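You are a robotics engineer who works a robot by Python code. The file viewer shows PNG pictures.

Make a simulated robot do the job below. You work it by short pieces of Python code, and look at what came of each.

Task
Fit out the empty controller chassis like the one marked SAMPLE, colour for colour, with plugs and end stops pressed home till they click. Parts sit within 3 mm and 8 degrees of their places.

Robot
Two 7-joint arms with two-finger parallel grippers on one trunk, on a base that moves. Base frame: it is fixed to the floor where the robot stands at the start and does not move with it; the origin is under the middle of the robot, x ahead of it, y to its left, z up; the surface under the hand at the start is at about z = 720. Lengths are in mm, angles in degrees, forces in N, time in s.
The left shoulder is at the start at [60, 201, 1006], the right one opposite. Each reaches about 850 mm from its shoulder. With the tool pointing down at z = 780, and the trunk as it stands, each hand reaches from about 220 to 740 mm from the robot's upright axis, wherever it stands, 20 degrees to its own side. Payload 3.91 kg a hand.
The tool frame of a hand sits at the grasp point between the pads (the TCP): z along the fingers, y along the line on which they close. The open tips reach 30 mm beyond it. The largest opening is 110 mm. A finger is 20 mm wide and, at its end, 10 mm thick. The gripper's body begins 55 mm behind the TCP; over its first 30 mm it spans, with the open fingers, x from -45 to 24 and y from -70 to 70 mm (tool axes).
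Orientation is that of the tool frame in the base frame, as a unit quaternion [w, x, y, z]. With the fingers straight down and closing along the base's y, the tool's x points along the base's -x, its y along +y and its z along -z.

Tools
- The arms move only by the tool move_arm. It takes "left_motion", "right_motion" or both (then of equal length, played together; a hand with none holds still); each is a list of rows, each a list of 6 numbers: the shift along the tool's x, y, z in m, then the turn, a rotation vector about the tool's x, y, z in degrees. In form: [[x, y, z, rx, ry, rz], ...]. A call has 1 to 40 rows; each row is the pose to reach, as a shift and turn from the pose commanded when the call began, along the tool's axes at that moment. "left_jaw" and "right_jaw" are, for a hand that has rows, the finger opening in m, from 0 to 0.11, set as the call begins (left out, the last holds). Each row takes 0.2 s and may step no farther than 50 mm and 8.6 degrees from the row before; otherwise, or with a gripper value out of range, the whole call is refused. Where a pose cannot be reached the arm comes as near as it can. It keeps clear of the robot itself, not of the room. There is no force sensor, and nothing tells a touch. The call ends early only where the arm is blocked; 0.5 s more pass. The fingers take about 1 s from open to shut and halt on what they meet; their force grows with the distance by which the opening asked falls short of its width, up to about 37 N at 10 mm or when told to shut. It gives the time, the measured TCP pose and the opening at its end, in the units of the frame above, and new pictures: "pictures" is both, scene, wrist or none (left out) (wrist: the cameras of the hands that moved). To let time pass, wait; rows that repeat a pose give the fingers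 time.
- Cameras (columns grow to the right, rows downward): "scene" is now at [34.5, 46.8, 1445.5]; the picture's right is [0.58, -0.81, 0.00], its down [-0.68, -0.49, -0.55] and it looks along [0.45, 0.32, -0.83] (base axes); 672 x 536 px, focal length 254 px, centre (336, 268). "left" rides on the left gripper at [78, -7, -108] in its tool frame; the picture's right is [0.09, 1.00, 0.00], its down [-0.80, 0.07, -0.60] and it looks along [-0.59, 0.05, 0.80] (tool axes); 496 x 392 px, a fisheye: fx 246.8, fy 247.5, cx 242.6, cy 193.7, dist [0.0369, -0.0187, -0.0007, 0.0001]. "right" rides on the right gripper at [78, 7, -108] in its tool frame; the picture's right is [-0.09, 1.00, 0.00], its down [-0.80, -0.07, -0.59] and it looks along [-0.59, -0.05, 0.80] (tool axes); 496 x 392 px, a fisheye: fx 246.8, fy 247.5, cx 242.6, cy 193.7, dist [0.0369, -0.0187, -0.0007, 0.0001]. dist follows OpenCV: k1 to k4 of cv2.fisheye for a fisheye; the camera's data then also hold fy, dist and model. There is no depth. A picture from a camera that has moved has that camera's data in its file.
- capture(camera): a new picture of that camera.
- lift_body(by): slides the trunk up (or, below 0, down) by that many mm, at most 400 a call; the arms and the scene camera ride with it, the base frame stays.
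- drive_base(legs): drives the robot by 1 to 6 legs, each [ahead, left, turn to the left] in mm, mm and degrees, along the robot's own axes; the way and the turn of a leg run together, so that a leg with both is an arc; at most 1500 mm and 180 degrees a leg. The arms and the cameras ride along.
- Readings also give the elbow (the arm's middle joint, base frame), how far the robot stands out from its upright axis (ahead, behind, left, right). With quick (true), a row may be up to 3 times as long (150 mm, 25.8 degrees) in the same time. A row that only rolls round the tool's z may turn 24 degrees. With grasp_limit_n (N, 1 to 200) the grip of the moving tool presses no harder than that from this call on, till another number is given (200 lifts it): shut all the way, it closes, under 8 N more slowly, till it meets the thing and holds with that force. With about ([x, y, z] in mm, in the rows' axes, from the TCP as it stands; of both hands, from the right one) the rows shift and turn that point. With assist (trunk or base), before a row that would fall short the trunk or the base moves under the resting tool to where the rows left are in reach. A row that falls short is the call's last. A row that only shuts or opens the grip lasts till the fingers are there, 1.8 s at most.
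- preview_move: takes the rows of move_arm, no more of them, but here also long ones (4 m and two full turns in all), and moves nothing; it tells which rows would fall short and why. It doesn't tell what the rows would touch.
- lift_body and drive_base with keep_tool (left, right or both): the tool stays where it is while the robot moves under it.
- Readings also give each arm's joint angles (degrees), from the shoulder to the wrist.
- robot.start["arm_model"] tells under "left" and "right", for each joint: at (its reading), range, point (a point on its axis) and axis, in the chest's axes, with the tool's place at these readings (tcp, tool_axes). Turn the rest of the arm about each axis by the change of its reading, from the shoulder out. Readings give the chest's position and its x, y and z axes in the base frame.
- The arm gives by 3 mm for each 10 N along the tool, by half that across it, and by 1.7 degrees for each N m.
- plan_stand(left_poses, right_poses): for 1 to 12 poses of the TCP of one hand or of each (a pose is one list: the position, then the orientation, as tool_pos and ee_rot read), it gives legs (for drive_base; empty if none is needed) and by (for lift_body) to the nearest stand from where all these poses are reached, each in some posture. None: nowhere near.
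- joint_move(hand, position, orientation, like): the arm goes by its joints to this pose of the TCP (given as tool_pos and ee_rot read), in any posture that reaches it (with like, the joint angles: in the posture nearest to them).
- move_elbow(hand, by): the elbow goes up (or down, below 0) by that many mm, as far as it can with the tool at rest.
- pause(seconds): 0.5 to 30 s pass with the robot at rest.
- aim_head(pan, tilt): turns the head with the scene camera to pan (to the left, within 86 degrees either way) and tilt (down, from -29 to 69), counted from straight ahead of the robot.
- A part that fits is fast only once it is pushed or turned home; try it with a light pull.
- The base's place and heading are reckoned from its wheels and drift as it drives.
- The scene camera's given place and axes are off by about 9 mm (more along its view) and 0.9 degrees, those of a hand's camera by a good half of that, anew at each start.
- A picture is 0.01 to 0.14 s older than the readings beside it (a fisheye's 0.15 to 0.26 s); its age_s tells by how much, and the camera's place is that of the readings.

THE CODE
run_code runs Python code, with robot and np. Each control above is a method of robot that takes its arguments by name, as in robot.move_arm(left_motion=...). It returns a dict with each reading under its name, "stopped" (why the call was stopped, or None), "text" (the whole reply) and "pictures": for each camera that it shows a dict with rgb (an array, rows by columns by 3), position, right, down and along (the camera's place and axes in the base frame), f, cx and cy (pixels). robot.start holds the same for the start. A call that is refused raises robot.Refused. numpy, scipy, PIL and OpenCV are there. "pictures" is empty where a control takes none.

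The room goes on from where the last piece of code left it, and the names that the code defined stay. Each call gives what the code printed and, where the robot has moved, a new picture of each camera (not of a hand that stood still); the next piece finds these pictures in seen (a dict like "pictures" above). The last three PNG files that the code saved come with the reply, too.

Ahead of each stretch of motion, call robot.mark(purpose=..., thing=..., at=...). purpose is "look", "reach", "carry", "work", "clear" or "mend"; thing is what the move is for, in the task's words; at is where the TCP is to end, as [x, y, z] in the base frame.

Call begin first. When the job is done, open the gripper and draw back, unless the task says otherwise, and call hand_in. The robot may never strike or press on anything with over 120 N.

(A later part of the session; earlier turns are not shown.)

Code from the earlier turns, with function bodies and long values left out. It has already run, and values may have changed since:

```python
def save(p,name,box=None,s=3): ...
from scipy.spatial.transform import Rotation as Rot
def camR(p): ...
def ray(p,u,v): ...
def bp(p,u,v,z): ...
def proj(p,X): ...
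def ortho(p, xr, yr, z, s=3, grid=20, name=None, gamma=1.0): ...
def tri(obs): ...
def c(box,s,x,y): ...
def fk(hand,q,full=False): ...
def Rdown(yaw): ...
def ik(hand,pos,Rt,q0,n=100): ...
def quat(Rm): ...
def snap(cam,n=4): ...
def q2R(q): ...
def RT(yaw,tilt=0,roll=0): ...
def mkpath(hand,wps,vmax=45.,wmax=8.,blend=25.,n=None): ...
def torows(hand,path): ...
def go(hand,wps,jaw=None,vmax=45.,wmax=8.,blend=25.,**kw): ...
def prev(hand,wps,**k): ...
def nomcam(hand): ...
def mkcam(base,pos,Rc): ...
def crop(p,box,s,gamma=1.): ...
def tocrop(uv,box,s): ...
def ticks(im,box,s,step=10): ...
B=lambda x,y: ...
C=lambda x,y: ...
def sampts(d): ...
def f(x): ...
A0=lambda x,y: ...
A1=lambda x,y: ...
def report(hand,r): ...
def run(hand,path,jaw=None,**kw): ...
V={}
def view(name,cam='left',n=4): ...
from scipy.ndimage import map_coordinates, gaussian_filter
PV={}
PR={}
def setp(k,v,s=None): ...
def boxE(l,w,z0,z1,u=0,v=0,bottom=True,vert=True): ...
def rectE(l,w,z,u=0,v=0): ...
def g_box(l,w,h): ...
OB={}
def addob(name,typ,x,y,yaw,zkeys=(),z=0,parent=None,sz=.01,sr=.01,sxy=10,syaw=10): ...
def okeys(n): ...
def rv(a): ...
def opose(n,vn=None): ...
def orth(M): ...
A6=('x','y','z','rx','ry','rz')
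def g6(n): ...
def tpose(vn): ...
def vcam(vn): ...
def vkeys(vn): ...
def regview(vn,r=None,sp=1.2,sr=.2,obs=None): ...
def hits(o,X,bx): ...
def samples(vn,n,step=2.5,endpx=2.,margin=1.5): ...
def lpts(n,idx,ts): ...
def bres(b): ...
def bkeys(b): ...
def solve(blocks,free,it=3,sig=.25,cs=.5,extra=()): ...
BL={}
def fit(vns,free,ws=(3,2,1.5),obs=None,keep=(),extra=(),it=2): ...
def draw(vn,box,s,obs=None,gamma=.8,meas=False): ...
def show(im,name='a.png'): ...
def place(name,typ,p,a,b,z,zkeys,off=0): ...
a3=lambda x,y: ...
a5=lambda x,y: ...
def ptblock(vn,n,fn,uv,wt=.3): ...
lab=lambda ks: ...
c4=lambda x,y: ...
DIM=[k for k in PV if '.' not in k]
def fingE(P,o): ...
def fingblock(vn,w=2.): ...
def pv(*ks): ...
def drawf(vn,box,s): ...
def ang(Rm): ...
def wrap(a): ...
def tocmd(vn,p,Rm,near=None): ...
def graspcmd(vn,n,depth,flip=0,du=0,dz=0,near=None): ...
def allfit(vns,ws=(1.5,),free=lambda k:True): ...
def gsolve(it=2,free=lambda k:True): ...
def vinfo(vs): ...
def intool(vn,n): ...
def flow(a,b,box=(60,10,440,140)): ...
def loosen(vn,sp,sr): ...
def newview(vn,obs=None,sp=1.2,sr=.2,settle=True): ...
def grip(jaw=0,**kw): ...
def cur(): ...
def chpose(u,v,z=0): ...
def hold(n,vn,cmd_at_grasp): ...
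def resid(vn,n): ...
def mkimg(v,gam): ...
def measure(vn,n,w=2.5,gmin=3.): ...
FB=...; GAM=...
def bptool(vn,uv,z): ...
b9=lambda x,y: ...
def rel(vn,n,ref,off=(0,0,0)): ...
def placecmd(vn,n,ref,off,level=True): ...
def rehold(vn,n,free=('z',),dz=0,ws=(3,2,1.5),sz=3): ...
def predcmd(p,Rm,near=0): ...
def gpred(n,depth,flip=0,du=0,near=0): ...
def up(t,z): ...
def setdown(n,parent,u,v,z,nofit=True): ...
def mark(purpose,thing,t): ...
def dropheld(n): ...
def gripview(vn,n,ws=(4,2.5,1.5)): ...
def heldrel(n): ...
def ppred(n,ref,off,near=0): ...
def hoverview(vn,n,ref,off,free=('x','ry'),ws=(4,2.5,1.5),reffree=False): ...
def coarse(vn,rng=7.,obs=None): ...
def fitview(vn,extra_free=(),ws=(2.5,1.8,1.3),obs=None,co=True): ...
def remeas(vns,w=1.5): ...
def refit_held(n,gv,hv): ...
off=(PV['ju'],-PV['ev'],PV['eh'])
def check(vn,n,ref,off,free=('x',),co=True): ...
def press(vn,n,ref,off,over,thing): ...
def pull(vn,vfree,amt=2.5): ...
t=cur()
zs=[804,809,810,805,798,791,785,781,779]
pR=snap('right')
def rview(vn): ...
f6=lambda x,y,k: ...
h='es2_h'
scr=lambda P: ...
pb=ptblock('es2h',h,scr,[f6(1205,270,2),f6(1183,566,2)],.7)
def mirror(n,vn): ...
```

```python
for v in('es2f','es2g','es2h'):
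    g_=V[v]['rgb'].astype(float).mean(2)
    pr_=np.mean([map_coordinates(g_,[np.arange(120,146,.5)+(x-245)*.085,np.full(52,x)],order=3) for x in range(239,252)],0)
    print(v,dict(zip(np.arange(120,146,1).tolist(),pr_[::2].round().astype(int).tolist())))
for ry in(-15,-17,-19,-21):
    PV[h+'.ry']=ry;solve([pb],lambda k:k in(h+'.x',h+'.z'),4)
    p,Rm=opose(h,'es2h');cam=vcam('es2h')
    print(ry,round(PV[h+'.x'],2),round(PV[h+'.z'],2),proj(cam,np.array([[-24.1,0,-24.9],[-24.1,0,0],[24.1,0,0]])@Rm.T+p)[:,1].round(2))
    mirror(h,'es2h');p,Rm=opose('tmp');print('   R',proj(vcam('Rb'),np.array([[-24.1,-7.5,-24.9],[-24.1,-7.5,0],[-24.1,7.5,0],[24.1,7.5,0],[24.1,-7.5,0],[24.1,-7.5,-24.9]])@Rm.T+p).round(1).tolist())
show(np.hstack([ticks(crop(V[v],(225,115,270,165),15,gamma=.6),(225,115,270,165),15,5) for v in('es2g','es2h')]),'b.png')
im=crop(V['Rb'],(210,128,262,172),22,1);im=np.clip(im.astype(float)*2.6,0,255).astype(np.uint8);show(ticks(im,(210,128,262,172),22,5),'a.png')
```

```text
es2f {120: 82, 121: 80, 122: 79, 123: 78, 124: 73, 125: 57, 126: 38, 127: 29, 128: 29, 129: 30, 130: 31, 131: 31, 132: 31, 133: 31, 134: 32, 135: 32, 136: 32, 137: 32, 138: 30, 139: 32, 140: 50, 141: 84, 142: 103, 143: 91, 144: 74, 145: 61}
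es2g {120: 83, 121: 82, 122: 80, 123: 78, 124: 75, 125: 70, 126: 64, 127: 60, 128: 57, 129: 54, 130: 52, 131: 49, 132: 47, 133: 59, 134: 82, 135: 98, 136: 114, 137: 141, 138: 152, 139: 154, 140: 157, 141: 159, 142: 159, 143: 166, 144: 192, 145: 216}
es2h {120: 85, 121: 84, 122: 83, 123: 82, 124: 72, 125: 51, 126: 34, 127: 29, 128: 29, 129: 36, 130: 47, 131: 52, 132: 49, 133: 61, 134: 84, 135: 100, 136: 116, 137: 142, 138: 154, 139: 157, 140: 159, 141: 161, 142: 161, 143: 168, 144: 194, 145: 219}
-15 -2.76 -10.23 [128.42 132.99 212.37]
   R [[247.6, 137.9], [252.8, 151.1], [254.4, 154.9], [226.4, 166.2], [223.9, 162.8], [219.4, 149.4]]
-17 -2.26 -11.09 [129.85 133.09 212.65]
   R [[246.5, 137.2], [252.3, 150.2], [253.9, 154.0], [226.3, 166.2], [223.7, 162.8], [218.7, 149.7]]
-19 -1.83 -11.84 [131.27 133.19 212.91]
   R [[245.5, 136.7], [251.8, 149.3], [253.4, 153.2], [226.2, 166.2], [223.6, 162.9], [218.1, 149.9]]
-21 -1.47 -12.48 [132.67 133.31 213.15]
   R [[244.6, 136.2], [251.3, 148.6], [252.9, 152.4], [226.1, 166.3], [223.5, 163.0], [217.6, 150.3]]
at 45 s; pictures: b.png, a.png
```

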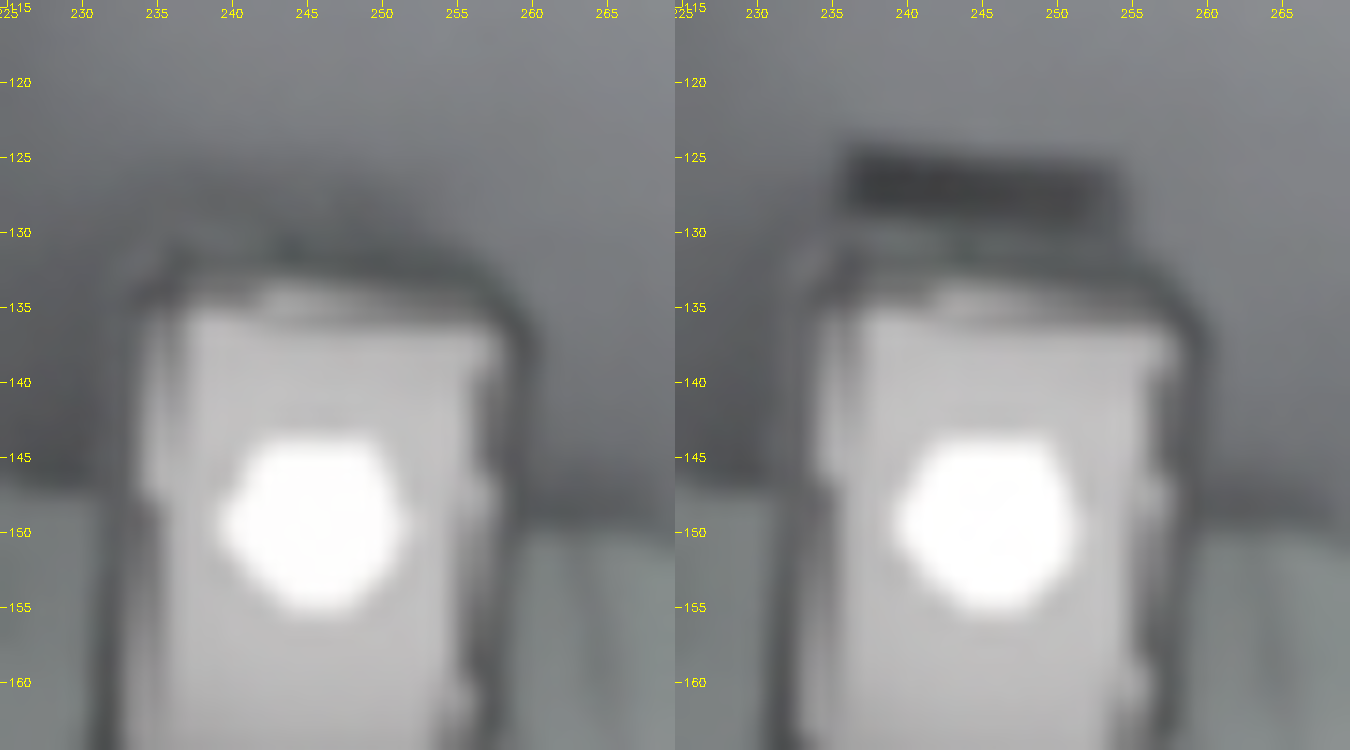

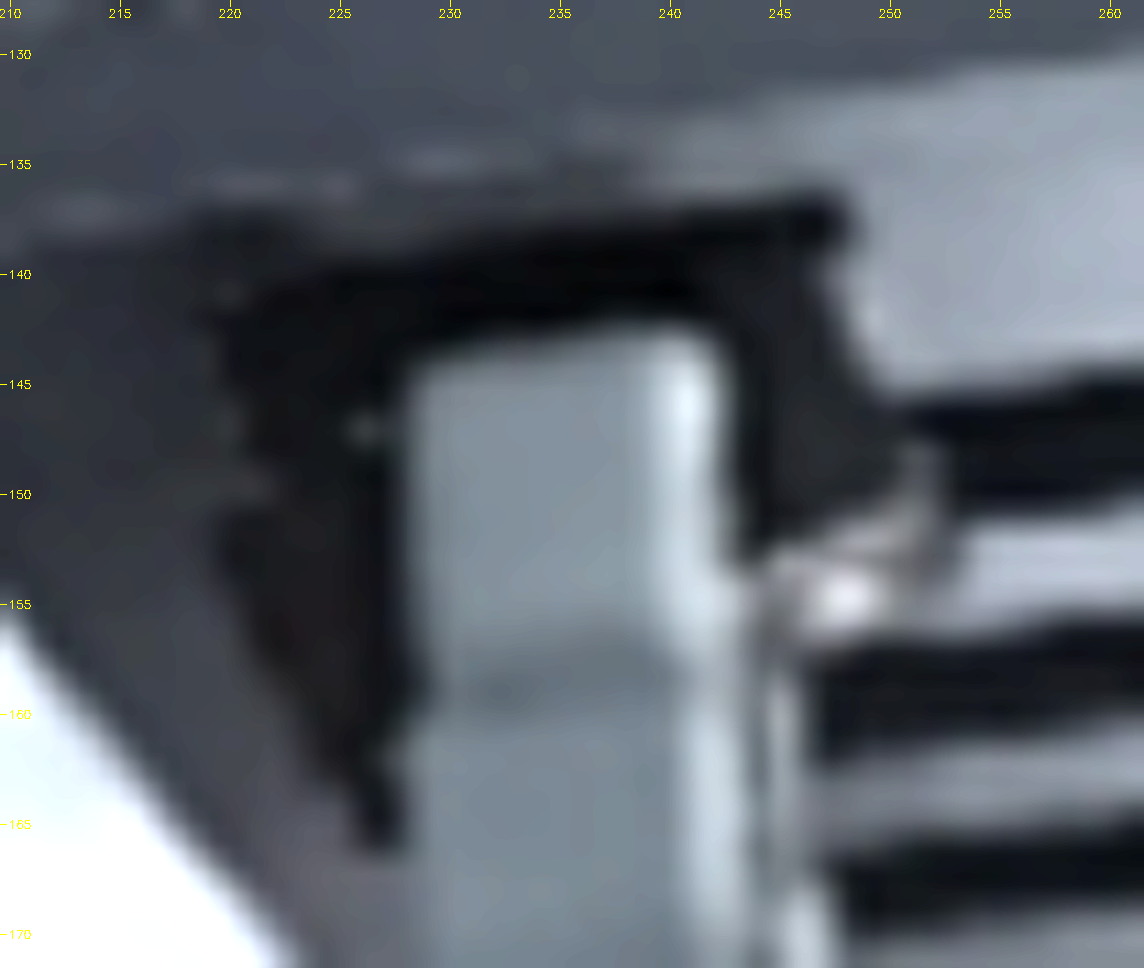

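```python
PV[h+'.ry']=-17;solve([pb],lambda k:k in(h+'.x',h+'.z'),4);pv(h)
NC=np.array([-19.7,0,-39.5])
def cornercmd(vn,u,z,tilt):
    tp,tR=tpose(vn);p,Rm=opose(h,vn);p2,R2=opose('chassis')
    Rn=R2@rv(np.array([0,-tilt,0.]));dR=Rn@Rm.T;pn=p2+R2@np.array([PV['ju']+u,-PV['ev'],z])-Rn@NC
    return tocmd(vn,pn+dR@(tp-p),dR@tR)
def corner(vn):
    p,Rm=opose(h,vn);p2,R2=opose('chassis');return (R2.T@(p+Rm@NC-p2)-[PV['ju'],-PV['ev'],0]).round(2),rel(vn,h,'chassis')[1]
print(corner('es2h'))
path=np.array([cornercmd('es2h',*a) for a in[(-11,-5.5,15),(-14,-4,11.5),(-17,-3,8.5),(-18.7,-3,7)]]);print(path.round(1))
print(robot.preview_move(left_motion=torows('left',np.r_[path,[cornercmd('es2h',-19.7,-27,0)]]))['text'])
mark('mend','second end stop',path[-1])
run('left',path)
newview('es2i',sp=3);OB[h]['nofit']=True;print(fitview('es2i'));vinfo(['es2h','es2i']);print(corner('es2i'))
rview('Rb');mirror(h,'es2i')
show(np.hstack([draw('Rb',(205,125,270,175),12,['tmp'],gamma=.5),crop(V['Rb'],(205,125,270,175),12,.5)]),'a.png')
show(draw('es2i',(205,85,345,225),6,gamma=.6),'b.png')
```

```text
es2_h.x=-2.26(0.66) es2_h.y=-0.20(0.07) es2_h.z=-11.09(1.08) es2_h.yaw=-0.10(0.19) es2_h.rx=-0.03(0.26) es2_h.ry=-17.00(3.29)
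(array([-9.32, -0.36, -9.13]), array([ -0.27, -17.61,  -0.  ]))
[[507.2 -65.1 799.5  12.8  -1.9   0.4]
 [507.5 -65.  800.2  12.8  -5.4   0.4]
 [507.3 -65.1 800.3  12.8  -8.4   0.4]
 [506.9 -65.1 799.8  12.9  -9.9   0.4]]
every row is in reach
left cmd [506.9 -65.1 799.8] [12.9 -9.9  0.4] meas-cmd [-2.4 -2.4  1.7] [-0.33  0.26 -0.01] open 14.7 q [-37, 83, 4, 42, -12, 75, 58] chest z 1005.0 t 46.1 
(0.17957251017113393, 545)
es2h d [-0.13  0.93 -0.16 -0.01 -0.09  0.04] est-cmd [-0.4 -0.5  2.9] [ 0.1  -0.07 -0.33] read-cmd [-0.7 -2.1  3. ] cam-cmd [ 0.1 -0.7  3.2]
es2i d [ 1.    1.76 -0.48  0.05 -0.17  0.07] est-cmd [-0.8 -0.6  1.4] [ 0.01 -0.09 -0.16] read-cmd [-2.5 -2.4  1.8] cam-cmd [-1.1 -2.3  2. ]
(array([-19.09,   0.18,  -4.54]), array([ 0.17, -6.98, -0.07]))
(0.26119696531267655, 266)
at 47 s; pictures: scene, left, a.png, b.png
```

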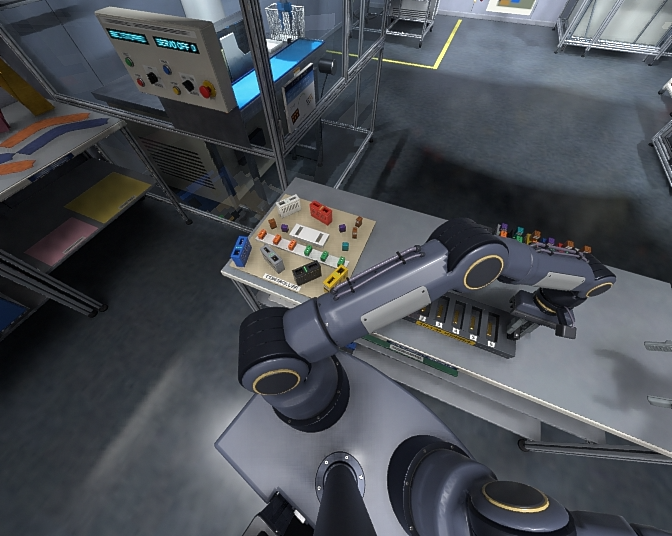

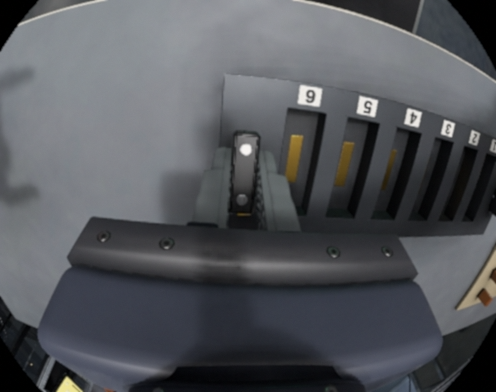

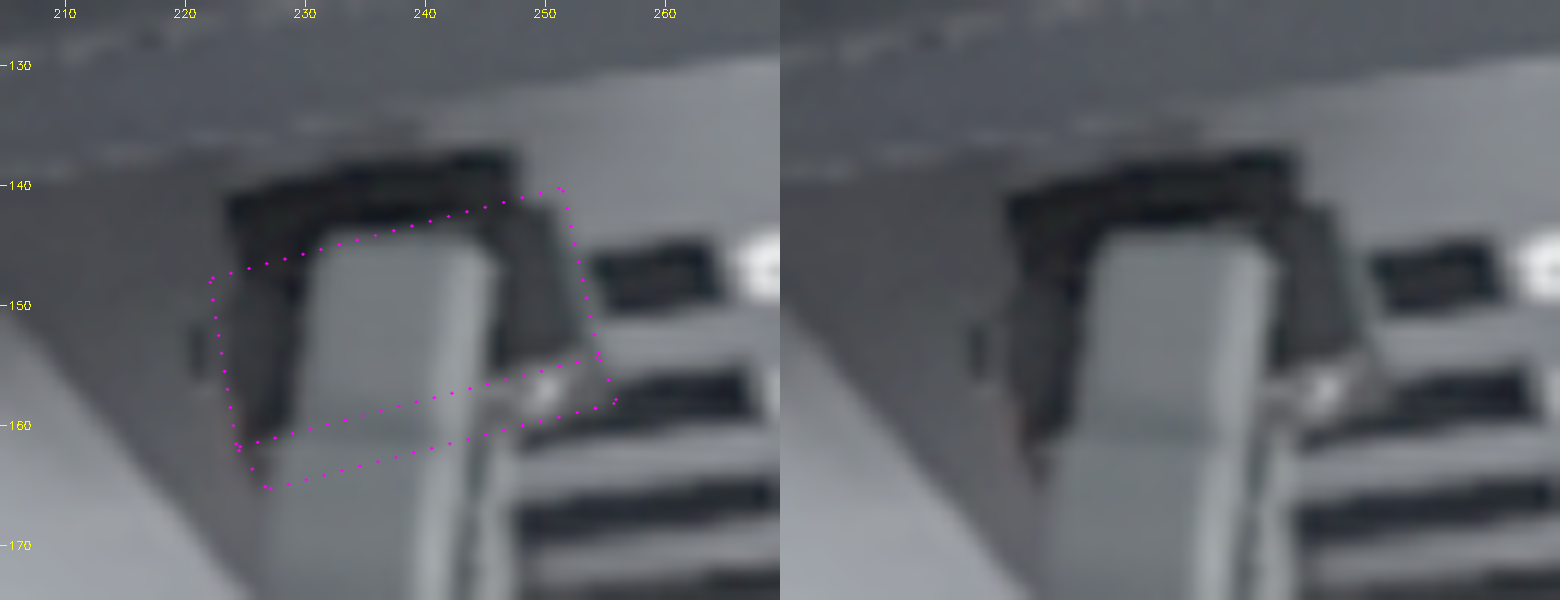

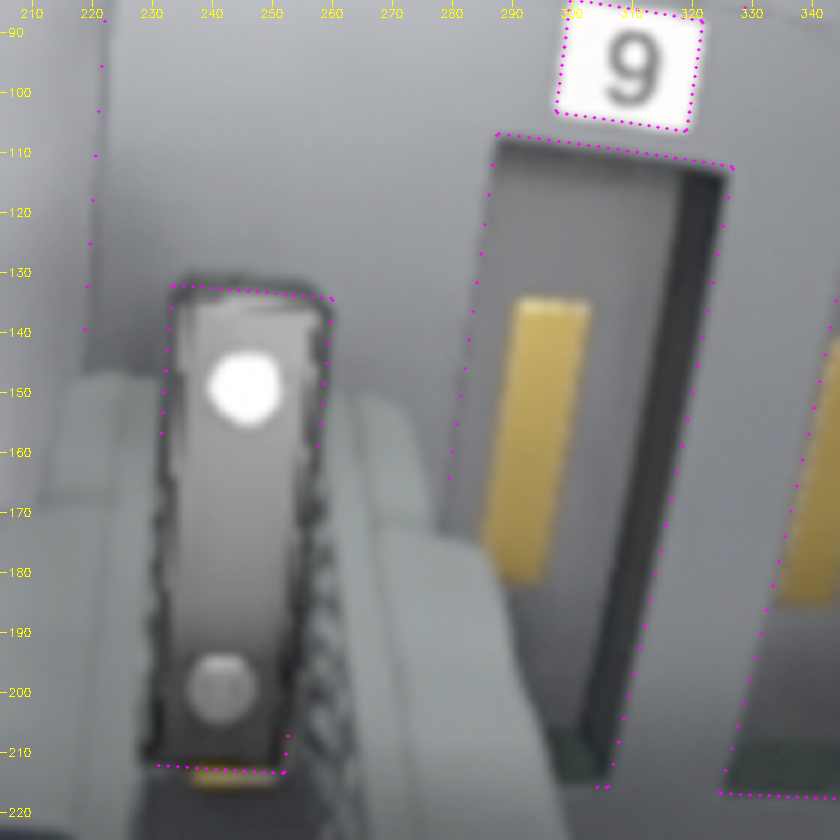

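```python
path=np.array([cornercmd('es2i',*a) for a in[(-20.2,-4.3,5),(-20.3,-5.5,2.5),(-20,-7.3,.5),(-19.9,-8.3,0)]]);print(path.round(1))
run('left',path)
newview('es2j',sp=3);print(fitview('es2j'));vinfo(['es2i','es2j']);print(corner('es2j'),rel('es2j',h,'chassis',off))
rview('Rb');mirror(h,'es2j')
show(np.hstack([draw('Rb',(205,125,270,175),12,['tmp'],gamma=.5),crop(V['Rb'],(205,125,270,175),12,.5)]),'a.png')
show(np.hstack([draw(v,(205,105,285,225),6,gamma=.6) for v in('es2i','es2j')]),'b.png')
```

```text
[[507.6 -65.  799.4  12.9 -11.9   0.2]
 [509.7 -64.5 797.2  12.9 -14.4   0.2]
 [511.7 -64.1 794.6  12.9 -16.4   0.2]
 [512.2 -63.9 793.4  12.9 -16.9   0.2]]
left cmd [512.2 -63.9 793.4] [ 12.9 -16.9   0.2] meas-cmd [-2.7 -1.9  1.1] [ 0.15  0.21 -0.13] open 14.7 q [-34, 88, 6, 32, -9, 83, 55] chest z 1005.0 t 47.8 
(0.20337460185179324, 527)
es2i d [ 1.    1.76 -0.48  0.05 -0.17  0.07] est-cmd [-0.8 -0.6  1.4] [ 0.01 -0.09 -0.16] read-cmd [-2.5 -2.4  1.8] cam-cmd [-1.1 -2.3  2. ]
es2j d [ 0.57  1.23 -0.5   0.09 -0.19  0.06] est-cmd [-1.1 -0.9  1.3] [0.   0.07 0.26] read-cmd [-2.7 -1.9  1.1] cam-cmd [-0.6 -2.5  2.5]
(array([-20.14,   0.09,  -8.44]), array([ 0.4 , -0.16, -0.11])) (array([-0.55, -0.23,  6.18]), array([ 0.4 , -0.16, -0.11]))
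(0.23347505165111232, 280)
at 48 s; pictures: scene, left, a.png, b.png
```

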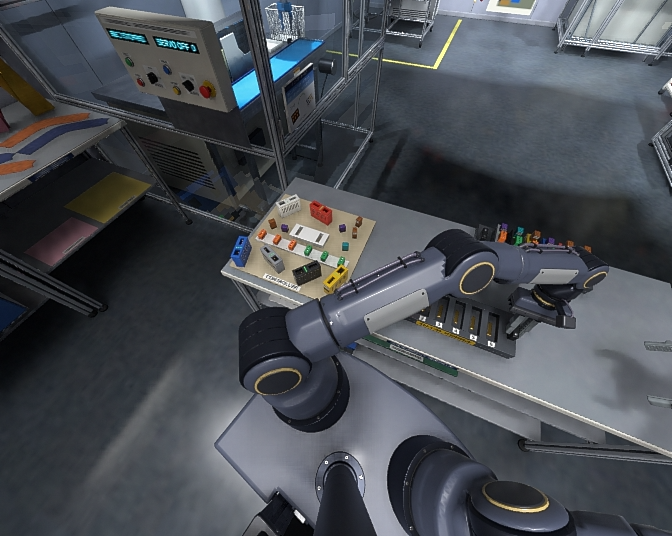

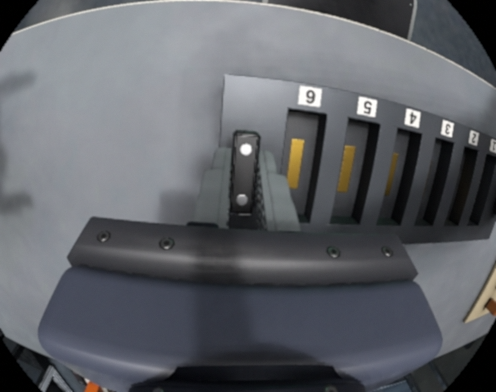

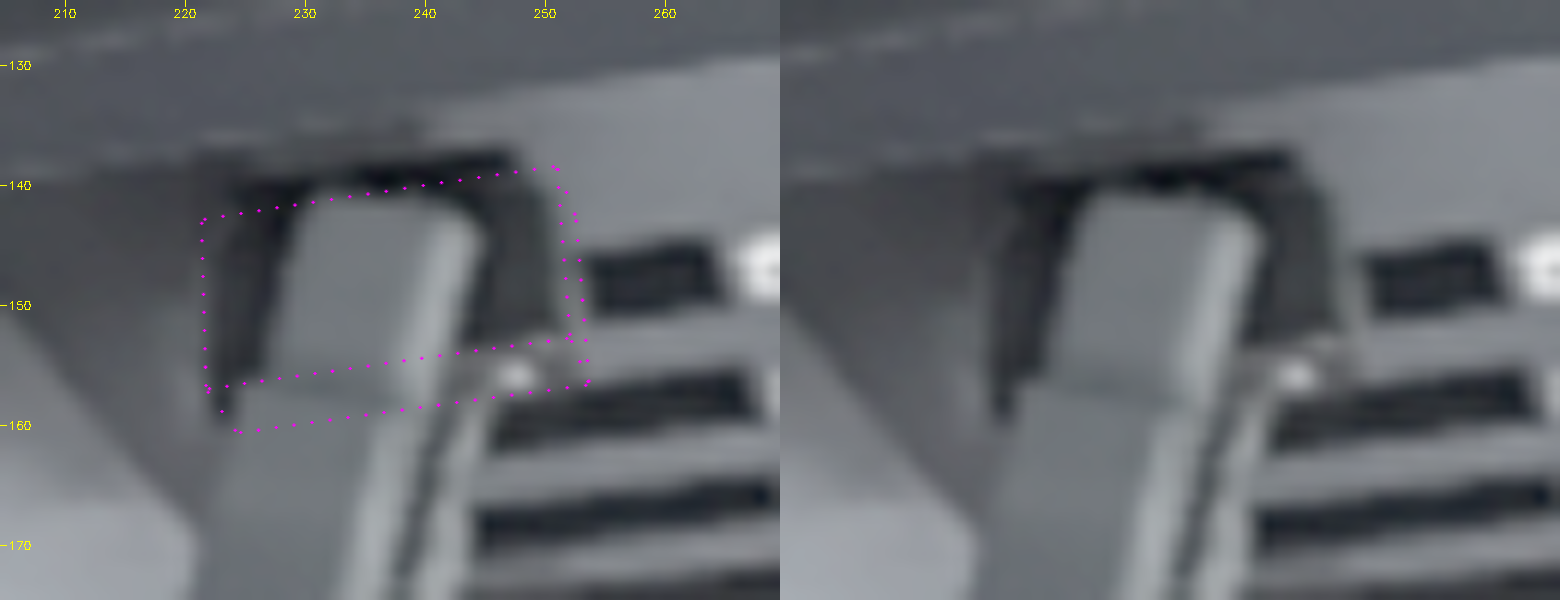

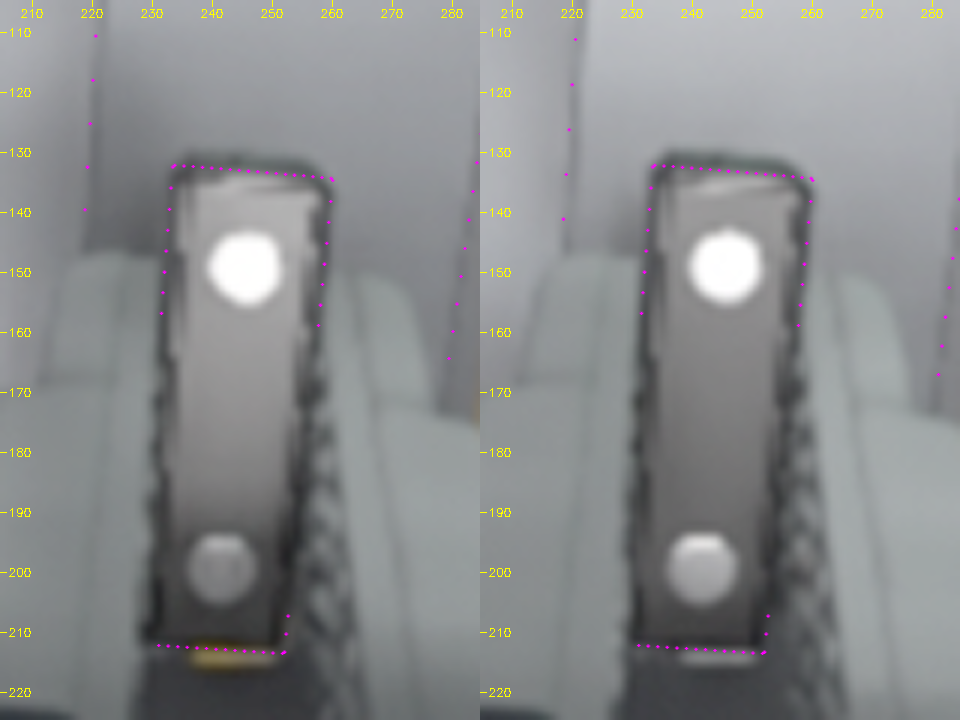

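```python
press('es2j','es2','chassis',off,12.5,'second end stop')
def tcheck(vn,n,ref,off):
    newview(vn,sp=3);k=OB[n+'_h'].get('nofit');OB[n+'_h']['nofit']=True;o=fitview(vn);OB[n+'_h']['nofit']=k;vinfo([vn]);e=rel(vn,n+'_h',ref,off);print(o,'REL',e);return e
tcheck('es2k','es2','chassis',off)
pull('es2k','es2j',2.8)
tcheck('es2l','es2','chassis',off)
show(np.hstack([draw(v,(205,105,285,225),6,gamma=.6) for v in('es2j','es2k','es2l')]),'b.png')
```

```text
left cmd [512.5 -63.7 774.7] [ 12.9 -16.9   0.2] meas-cmd [-1.5 -1.6 12.9] [-0.2   0.99 -0.33] open 14.7 q [-34, 90, 6, 30, -9, 84, 54] chest z 1005.5 t 49.5 
es2k d [ 0.23  0.77 -0.33 -0.02 -0.24  0.12] est-cmd [-0.5 -0.8 13. ] [-0.18 -0.69 -0.09] read-cmd [-1.5 -1.6 12.9] cam-cmd [ 0.  -1.5 13.8]
(0.18235163913285932, 483) REL (array([ 0.28, -0.08, -0.73]), array([ 0.06,  0.59, -0.19]))
left cmd [512.5 -63.7 789.2] [ 12.9 -16.9   0.2] meas-cmd [-1.5 -1.6 -1.5] [-0.19  0.87 -0.32] open 14.8 q [-34, 89, 6, 31, -9, 83, 54] chest z 1004.0 t 50.7 
es2l d [ 0.12  0.76 -0.2  -0.05 -0.2   0.11] est-cmd [-0.5 -0.8 -1.3] [-0.19 -0.57 -0.1 ] read-cmd [-1.5 -1.6 -1.5] cam-cmd [ 0.1 -1.6 -0.7]
(0.18620933187254823, 484) REL (array([ 0.25, -0.11, -0.55]), array([ 0.06,  0.48, -0.2 ]))
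at 51 s; pictures: scene, left, b.png
```

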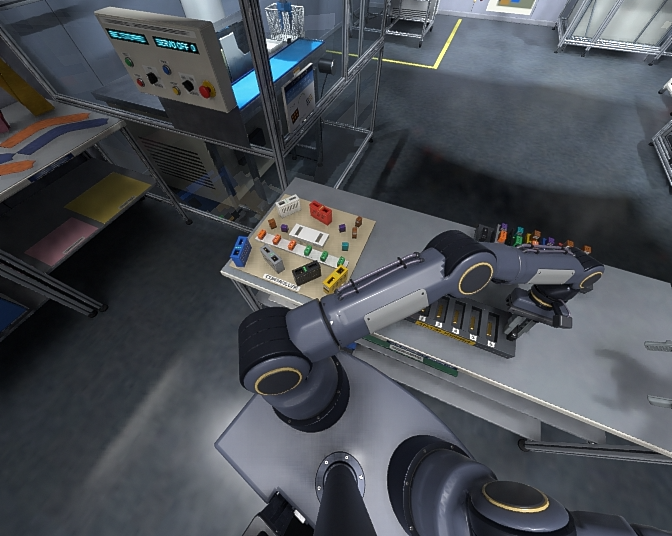

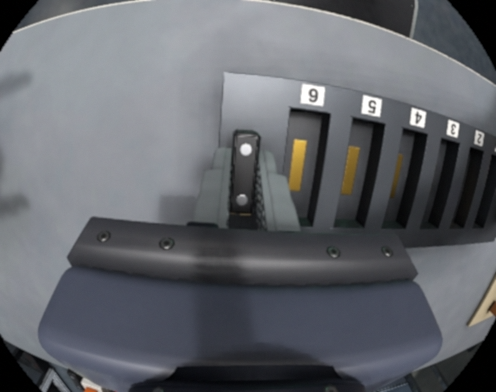

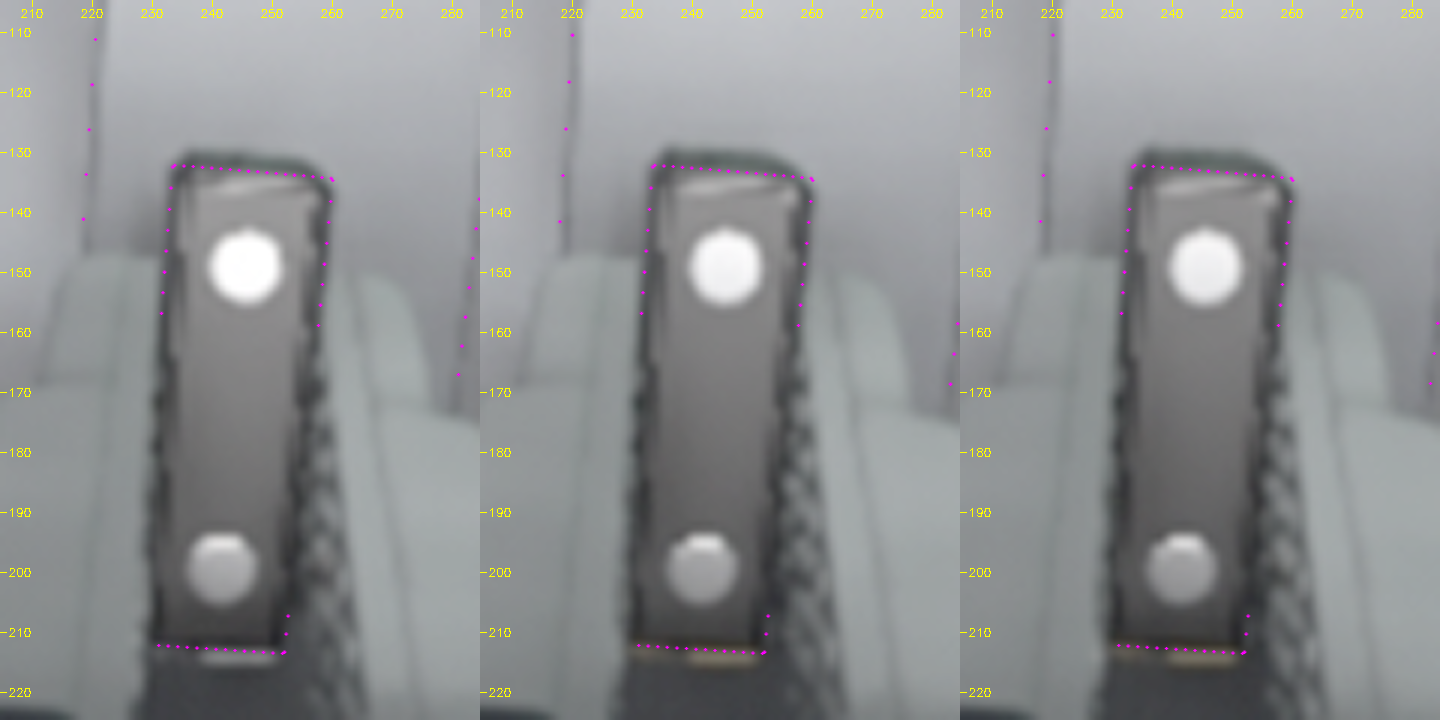

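```python
setdown('es2','chassis',PV['ju'],-PV['ev'],PV['eh']);dropheld('es2')
for v in list(BL):
    if v in('es2d','es2e','es2f','es2g','es2h','es2k','es2l'): BL.pop(v)
FREE=['es1c','es1d','es1e','es2a','es2b','es2c']
g=gpred('white',24);print(g.round(1))
t=cur();mark('clear','second end stop',up(t,850))
grip(48)
mark('reach','white module',g)
path=mkpath('left',[np.r_[t[0],t[1],865,t[3],-10,0],up(g,865),g],blend=35);print(len(path))
run('left',path)
grip(0)
gripview('w_a','white')
show(draw('w_a',(100,0,400,235),4.5))
```

```text
[517.9 743.7 793.4 -21.9   0.2   0.3]
left cmd [512.5 -63.7 789.2] [ 12.9 -16.9   0.2] meas-cmd [ 0.2 -0.7  1.8] [ 0.02  0.19 -0.23] open 47.8 q [-34, 88, 6, 32, -9, 83, 54] chest z 1005.3 t 52.1 
23
left cmd [517.9 743.7 793.4] [-21.9   0.2   0.3] meas-cmd [-3.3  0.8  0.8] [-0.26  0.15  0.17] open 47.8 q [43, 55, 4, 46, -20, 66, -57] chest z 1006.9 t 57.7 
left cmd [517.9 743.7 793.4] [-21.9   0.2   0.3] meas-cmd [-3.4  0.5  0.4] [-0.24  0.26  0.17] open 27.5 q [43, 55, 4, 46, -20, 67, -57] chest z 1006.9 t 58.7 
(0.1720903199723121, 501)
w_a d [ 0.29 -1.72 -0.12 -0.06 -0.09 -0.07] est-cmd [-2.5 -1.1  0. ] [ 0.1  -0.01 -0.37] read-cmd [-3.4  0.5  0.4] cam-cmd [-2.3  0.8 -0.2]
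held [ 0.38 -0.63 -5.94] 0
white_h.x=0.42(0.08) white_h.y=-0.05(0.07) white_h.z=-5.93(0.05) white_h.yaw=0.23(0.16) white_h.rx=-0.18(0.23) white_h.ry=-0.34(0.24)
w_a white_h {0: 1.15, 1: -0.17, 3: 0.29, 4: 0.38, 8: -0.34, 9: -0.67, 12: 0.02, 16: -0.28}
at 59 s; pictures: scene, left, a.png
```

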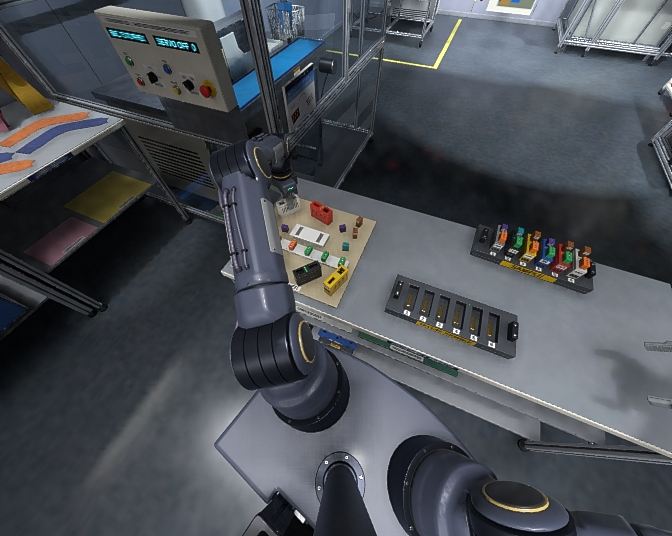

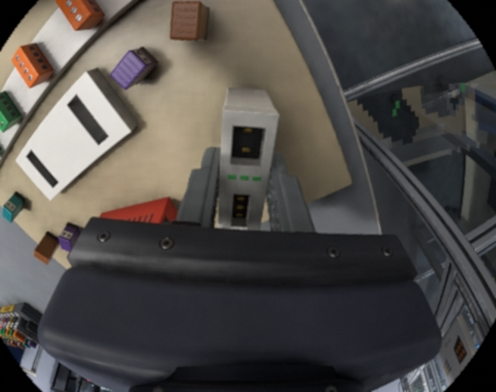

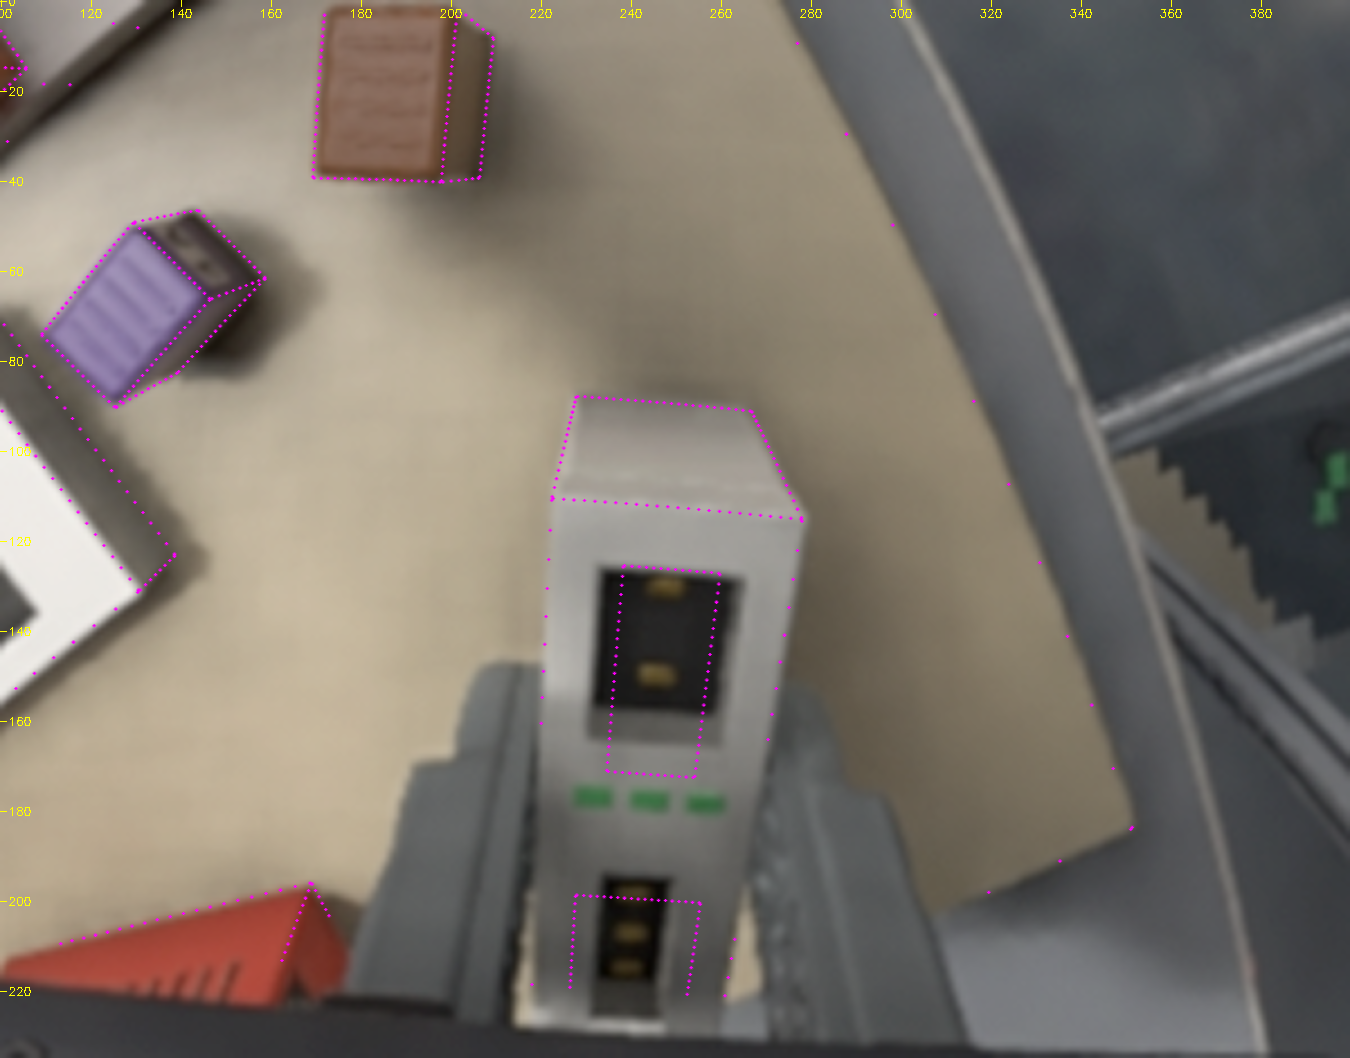

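```python
PV['white.yaw']+=180;PR['white.yaw']=(PV['white.yaw'],10)
h='white_h';PV[h+'.yaw']=180;PR[h+'.yaw']=(180,.3);PV[h+'.ry']=0;PV[h+'.rx']=0
for v in BL: BL[v]=[b for b in BL[v] if b['n']!='white']
k=BL['w_a'];fit(['w_a'],lambda k:k.startswith(h+'.'),ws=(2.5,1.5),obs=[h]);pv(h);resid('w_a',h);BL['w_a']=k
MH=40.2
def slot(k): return np.array([PV['ku'],(3.5-k)*PV['pitch'],MH])
SD_=PV['mH']-MH;print(SD_)
t=ppred('white','chassis',slot(6)+[0,0,SD_+12],near=-167);print(t.round(1))
path=mkpath('left',[up(cur(),874),up(t,874),t],blend=25);print(len(path),robot.preview_move(left_motion=torows('left',path))['text'])
mark('carry','white module',t-[0,0,29,0,0,0])
run('left',path)
hoverview('w_b','white','chassis',slot(6));resid('w_b','chassis')
show(draw('w_b',(0,20,330,235),4.5,gamma=.65))
```

```text
white_h.x=0.05(0.06) white_h.y=-0.05(0.05) white_h.z=-5.94(0.05) white_h.yaw=180.23(0.12) white_h.rx=0.16(0.23) white_h.ry=0.41(0.20)
w_a white_h {1: -0.29, 2: -0.56, 3: 0.15, 6: -0.04, 10: -0.99, 11: -0.23, 13: -0.54, 14: -0.08, 15: -0.03, 16: -0.18, 17: -0.16, 18: 0.18, 19: 0.05}
17.421624121423967
[ 499.2  -23.3  826.  -167.6   -0.5    0.1]
23 every row is in reach
left cmd [499.2 -23.3 826. ] [-167.6   -0.5    0.1] meas-cmd [-4.7 -3.9  0.2] [-0.2   0.04  0.03] open 27.5 q [-24, 74, 32, 65, -51, 70, -101] chest z 1006.4 t 64.5 
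w_b white_h {1: -0.46, 2: -0.19, 3: 0.12, 6: 0.02, 10: 0.91, 11: 0.49, 13: -0.08, 14: 0.07, 15: 0.01, 16: 0.29, 17: -0.58, 18: -0.18, 19: -0.13}
(0.2633254754656843, 420)
w_b d [-0.88  0.02 -0.96  0.42 -0.47 -0.13] est-cmd [-5.5 -1.7 -0.4] [-0.09 -0.43 -0.09] read-cmd [-4.6 -2.3  0.4] cam-cmd [-4.7 -1.1  0.7]
white_h.x=0.24(0.05) white_h.y=-0.05(0.05) white_h.z=-5.94(0.05) white_h.yaw=180.23(0.12) white_h.rx=0.16(0.23) white_h.ry=0.06(0.13)
REL (array([-3.29, -0.2 , 25.8 ]), array([ 0.15, -0.89, -0.27]))
w_b chassis {0: -0.06, 1: -0.03, 2: 1.7, 3: -0.09, 12: -0.23, 13: 0.02, 14: -0.08, 15: -0.31, 16: 0.26, 17: 0.21, 18: 0.11, 19: 0.27, 20: -0.17, 21: -0.17, 22: -0.04, 23: -0.31, 24: 0.25, 25: 0.13, 26: 0.21, 27: 0.22, 28: -0.03, 29: -0.16, 30: -0.11, 31: -0.37, 32: 0.21, 33: 0.01, 34: 0.07, 35: 0.13, 36: -0.09, 37: -0.87, 38: -0.17, 39: -0.12, 40: 0.11, 41: 0.09, 42: 0.13, 43: 0.01, 44: -0.15, 45: 0.8, 46: 0.75, 47: 0.27, 50: 0.47, 51: 0.16, 53: -0.55, 54: -0.39, 55: 0.25}
at 65 s; pictures: scene, left, a.png
```

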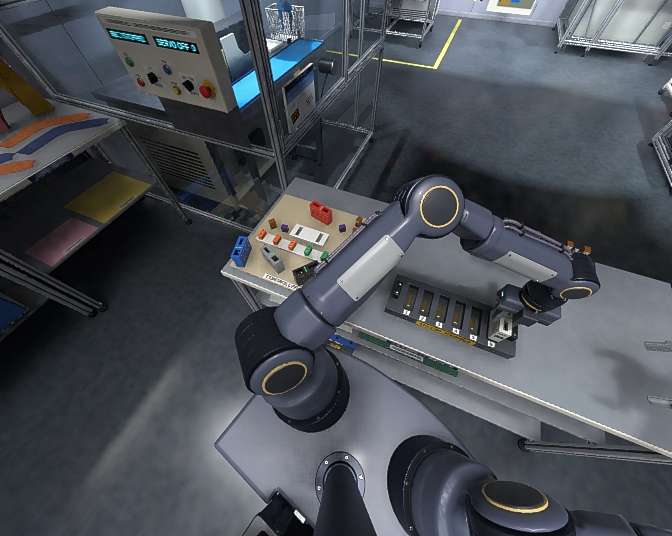

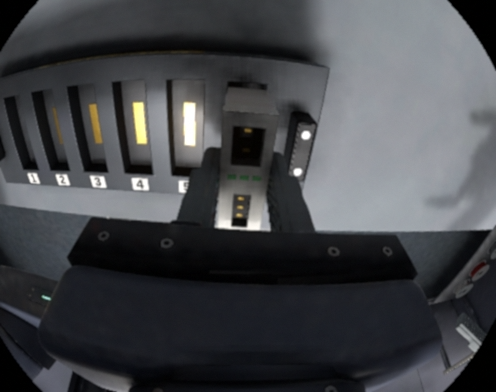

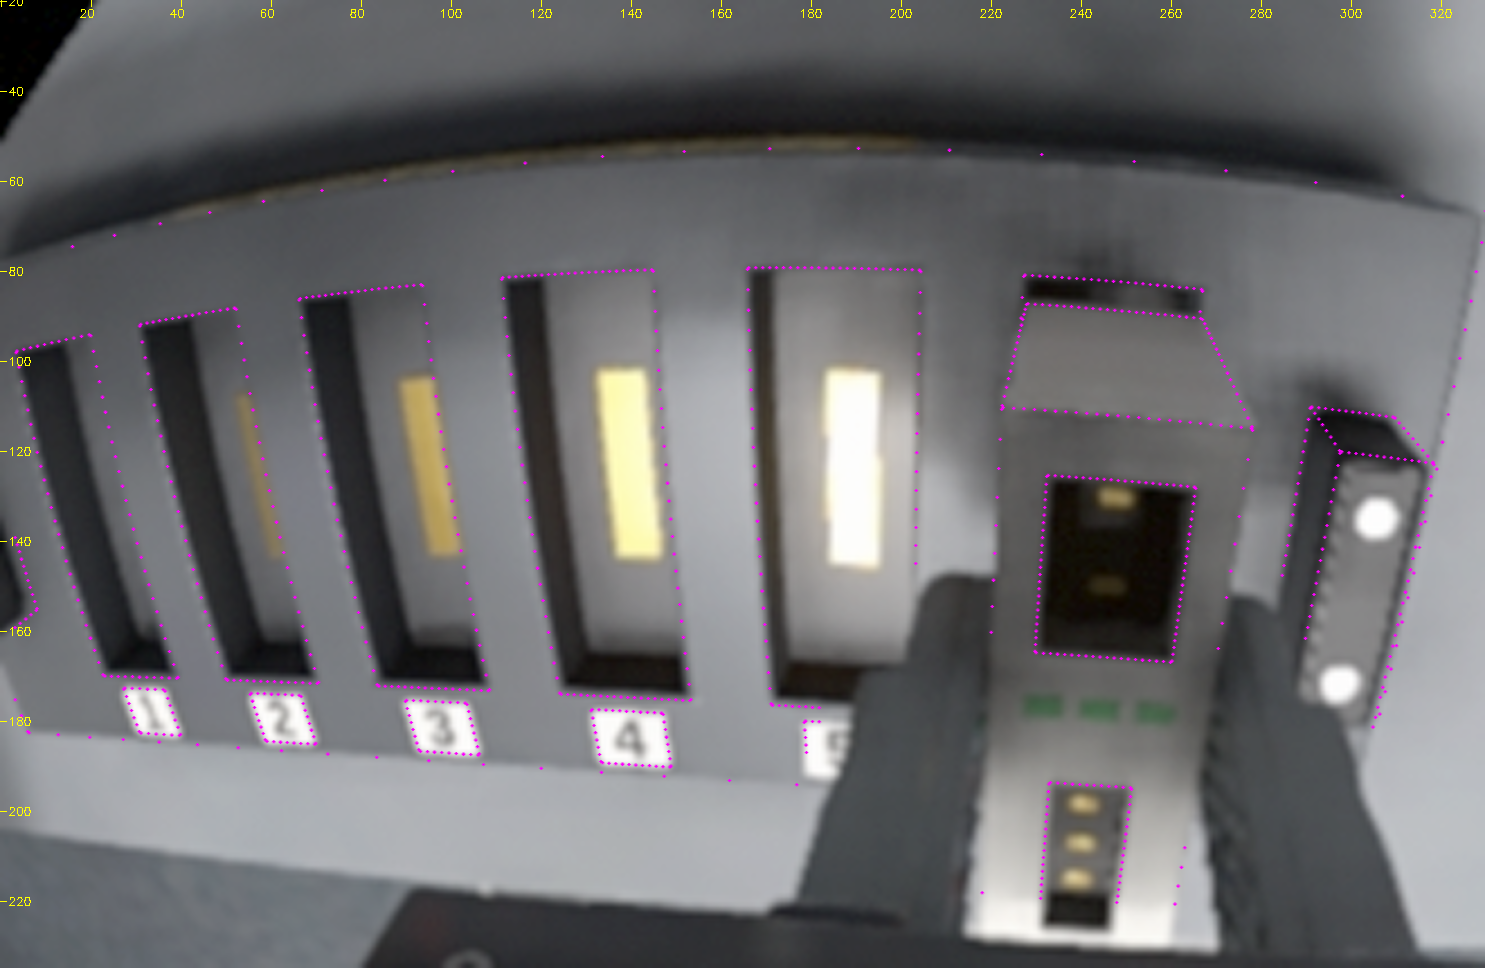

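```python
PR['ku']=(0,.5);loosen('w_b',1.5,.2);loosen('w_a',1.2,.2)
for v in('es2i','es2j','es1g','es1b'): BL.pop(v,None)
FB=[b for b in FB if b['v'] in BL];FB.append(fingblock('w_a',1.5))
remeas(['w_b'],2);print(gsolve());remeas(['w_b'],1.3);print(gsolve())
pv(*DIM);pv('leftHE');vinfo(['w_a','w_b','es2b','es1d']);resid('w_b','chassis')
refit_held('white','w_a','w_b')
def botrel(vn,n,ref,off,H):
    p,Rm=opose(n+'_h',vn);p2,R2=opose(ref,vn)
    return (R2.T@(p-Rm[:,2]*H-p2)-np.array([off[0],off[1],0])).round(2),np.degrees(Rot.from_matrix(R2.T@Rm).as_rotvec()).round(2)
print(botrel('w_b','white','chassis',slot(6),PV['mH']))
t=placecmd('w_b','white_h','chassis',slot(6)+[0,0,PV['mH']-MH+3]);print((t-cur()).round(2))
```

```text
(0.17351894561035286, 11758)
(0.1727950415923395, 11745)
ml=41.74(0.07) mw=13.81(0.05) mH=57.60(0.11) pl=15.67(0.03) pw=7.68(0.02) ph=19.39(0.07) el=24.11(0.07) ew=7.54(0.05) eh=25.00(0.17) sl=10.82(0.03) sw=7.89(0.03) bH=34.74(0.10) tH=29.09(0.12) fH=24.89(0.13) pu=-21.11(0.09) ql=13.41(0.08) qw=5.43(0.06) su=22.84(0.08) rl=11.40(0.06) rw=8.38(0.06) zm=729.84(0.56) stl=19.79(0.05) stw=169.64(0.26) stH=8.86(0.09) hl=27.80(0.06) hw=64.81(0.10) hH=16.51(0.10) matl=188.58(0.29) matw=193.69(0.27) cl=61.95(0.10) cw=175.08(0.24) cH=30.58(0.42) pitch=45.97(0.06) kl=42.46(0.06) kw=14.57(0.04) ku=-0.46(0.07) ev=157.87(0.22) jl=20.57(0.13) jw=6.60(0.07) ju=-0.30(0.12) lu=-52.89(0.10) ll=6.64(0.02) lw=8.06(0.03) zt=722.84(0.69) fx=9.97(0.05) fz=30.12(0.30) fo=0.87(0.03)
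leftHE.x=-1.05(0.15) leftHE.y=-0.75(0.12) leftHE.z=-3.74(0.36) leftHE.rx=-0.25(0.04) leftHE.ry=0.64(0.06) leftHE.rz=-0.07(0.05)
w_a d [ 0.23 -1.06  0.14 -0.04 -0.09 -0.05] est-cmd [-2.6 -0.4  0.3] [ 0.12 -0.02 -0.35] read-cmd [-3.4  0.5  0.4] cam-cmd [-2.3  0.8 -0.2]
w_b d [-0.59  0.   -1.05  0.38 -0.43 -0.12] est-cmd [-5.2 -1.7 -0.5] [-0.08 -0.38 -0.07] read-cmd [-4.6 -2.3  0.4] cam-cmd [-4.7 -1.1  0.7]
es2b d [ 0.33  1.56 -0.44 -0.02 -0.24  0.06] est-cmd [-2.6 -0.7  3.4] [ 0.14 -0.05 -0.04] read-cmd [-3.1 -2.7  4.1] cam-cmd [-2.8 -1.9  3.6]
es1d d [ 0.48  1.1  -0.08  0.04 -0.05 -0.03] est-cmd [-1.9 -3.3  1.2] [0.08 0.02 0.12] read-cmd [-2.5 -4.1  0.4] cam-cmd [-2.3 -4.7  2.1]
w_b chassis {0: -0.03, 1: -0.06, 2: 1.66, 3: -0.08, 12: -0.24, 13: 0.01, 14: -0.05, 15: -0.29, 16: 0.23, 17: 0.25, 18: 0.08, 19: 0.29, 20: -0.18, 21: -0.18, 22: -0.01, 23: -0.3, 24: 0.2, 25: 0.16, 26: 0.19, 27: 0.24, 28: -0.04, 29: -0.19, 30: -0.07, 31: -0.35, 32: 0.17, 33: 0.04, 34: 0.05, 35: 0.14, 36: -0.1, 37: -0.92, 38: -0.13, 39: -0.1, 40: 0.08, 41: 0.1, 42: 0.11, 43: -0.0, 44: -0.16, 45: 0.78, 46: 0.79, 47: 0.27, 50: 0.46, 51: 0.12, 53: -0.66, 54: -0.35, 55: 0.22}
w_b white_h {1: -0.43, 2: -0.22, 3: 0.01, 6: 0.01, 10: 0.88, 11: 0.57, 13: -0.13, 14: 0.12, 15: -0.01, 16: 0.27, 17: -0.6, 18: -0.16, 19: -0.19}
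white_h.x=0.43(0.05) white_h.y=-0.05(0.05) white_h.z=-6.23(0.05) white_h.yaw=180.23(0.12) white_h.rx=0.16(0.23) white_h.ry=0.03(0.13)
(array([-2.5 , -0.11,  8.25]), array([ 0.13, -0.88, -0.27]))
[ 3.34  1.01 -5.25  0.27  0.88  0.13]
at 65 s; pictures: none, as the robot has not moved
```

```python
run('left',np.array([t+[0,0,2,0,0,0],t]))
check('w_c','white','chassis',slot(6),free=('x','ry'));print(botrel('w_c','white','chassis',slot(6),PV['mH']))
show(np.hstack([draw('w_c',(205,65,295,135),8,gamma=.65),crop(V['w_c'],(205,65,295,135),8,gamma=.65)]))
```

```text
left cmd [502.5 -22.3 820.7] [-167.4    0.4    0.2] meas-cmd [-5.4 -1.5  0.5] [ 0.01  0.13 -0.01] open 27.5 q [-23, 74, 32, 64, -50, 70, -102] chest z 1006.4 t 65.8 
w_c white_h {1: -0.25, 2: -0.38, 3: -0.07, 6: 0.05, 10: -0.38, 11: -0.03, 13: -0.09, 14: 0.03, 15: -0.03, 16: 0.2, 17: -0.56, 18: -0.14, 19: -0.27}
(0.279739606680339, 395)
w_c d [ 0.71  0.66 -0.29  0.27 -0.39  0.  ] est-cmd [-3.8 -0.7  0.8] [ 0.12 -0.25 -0.24] read-cmd [-5.2 -1.6  0.7] cam-cmd [-3.8 -1.2  1.5]
white_h.x=0.49(0.06) white_h.y=-0.05(0.05) white_h.z=-6.23(0.05) white_h.yaw=180.23(0.12) white_h.rx=0.16(0.23) white_h.ry=0.00(0.14)
REL (array([ 1.53,  0.64, 21.64]), array([0.17, 0.11, 0.2 ]))
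(array([1.42, 0.82, 4.25]), array([0.17, 0.11, 0.2 ]))
at 66 s; pictures: scene, left, a.png
```

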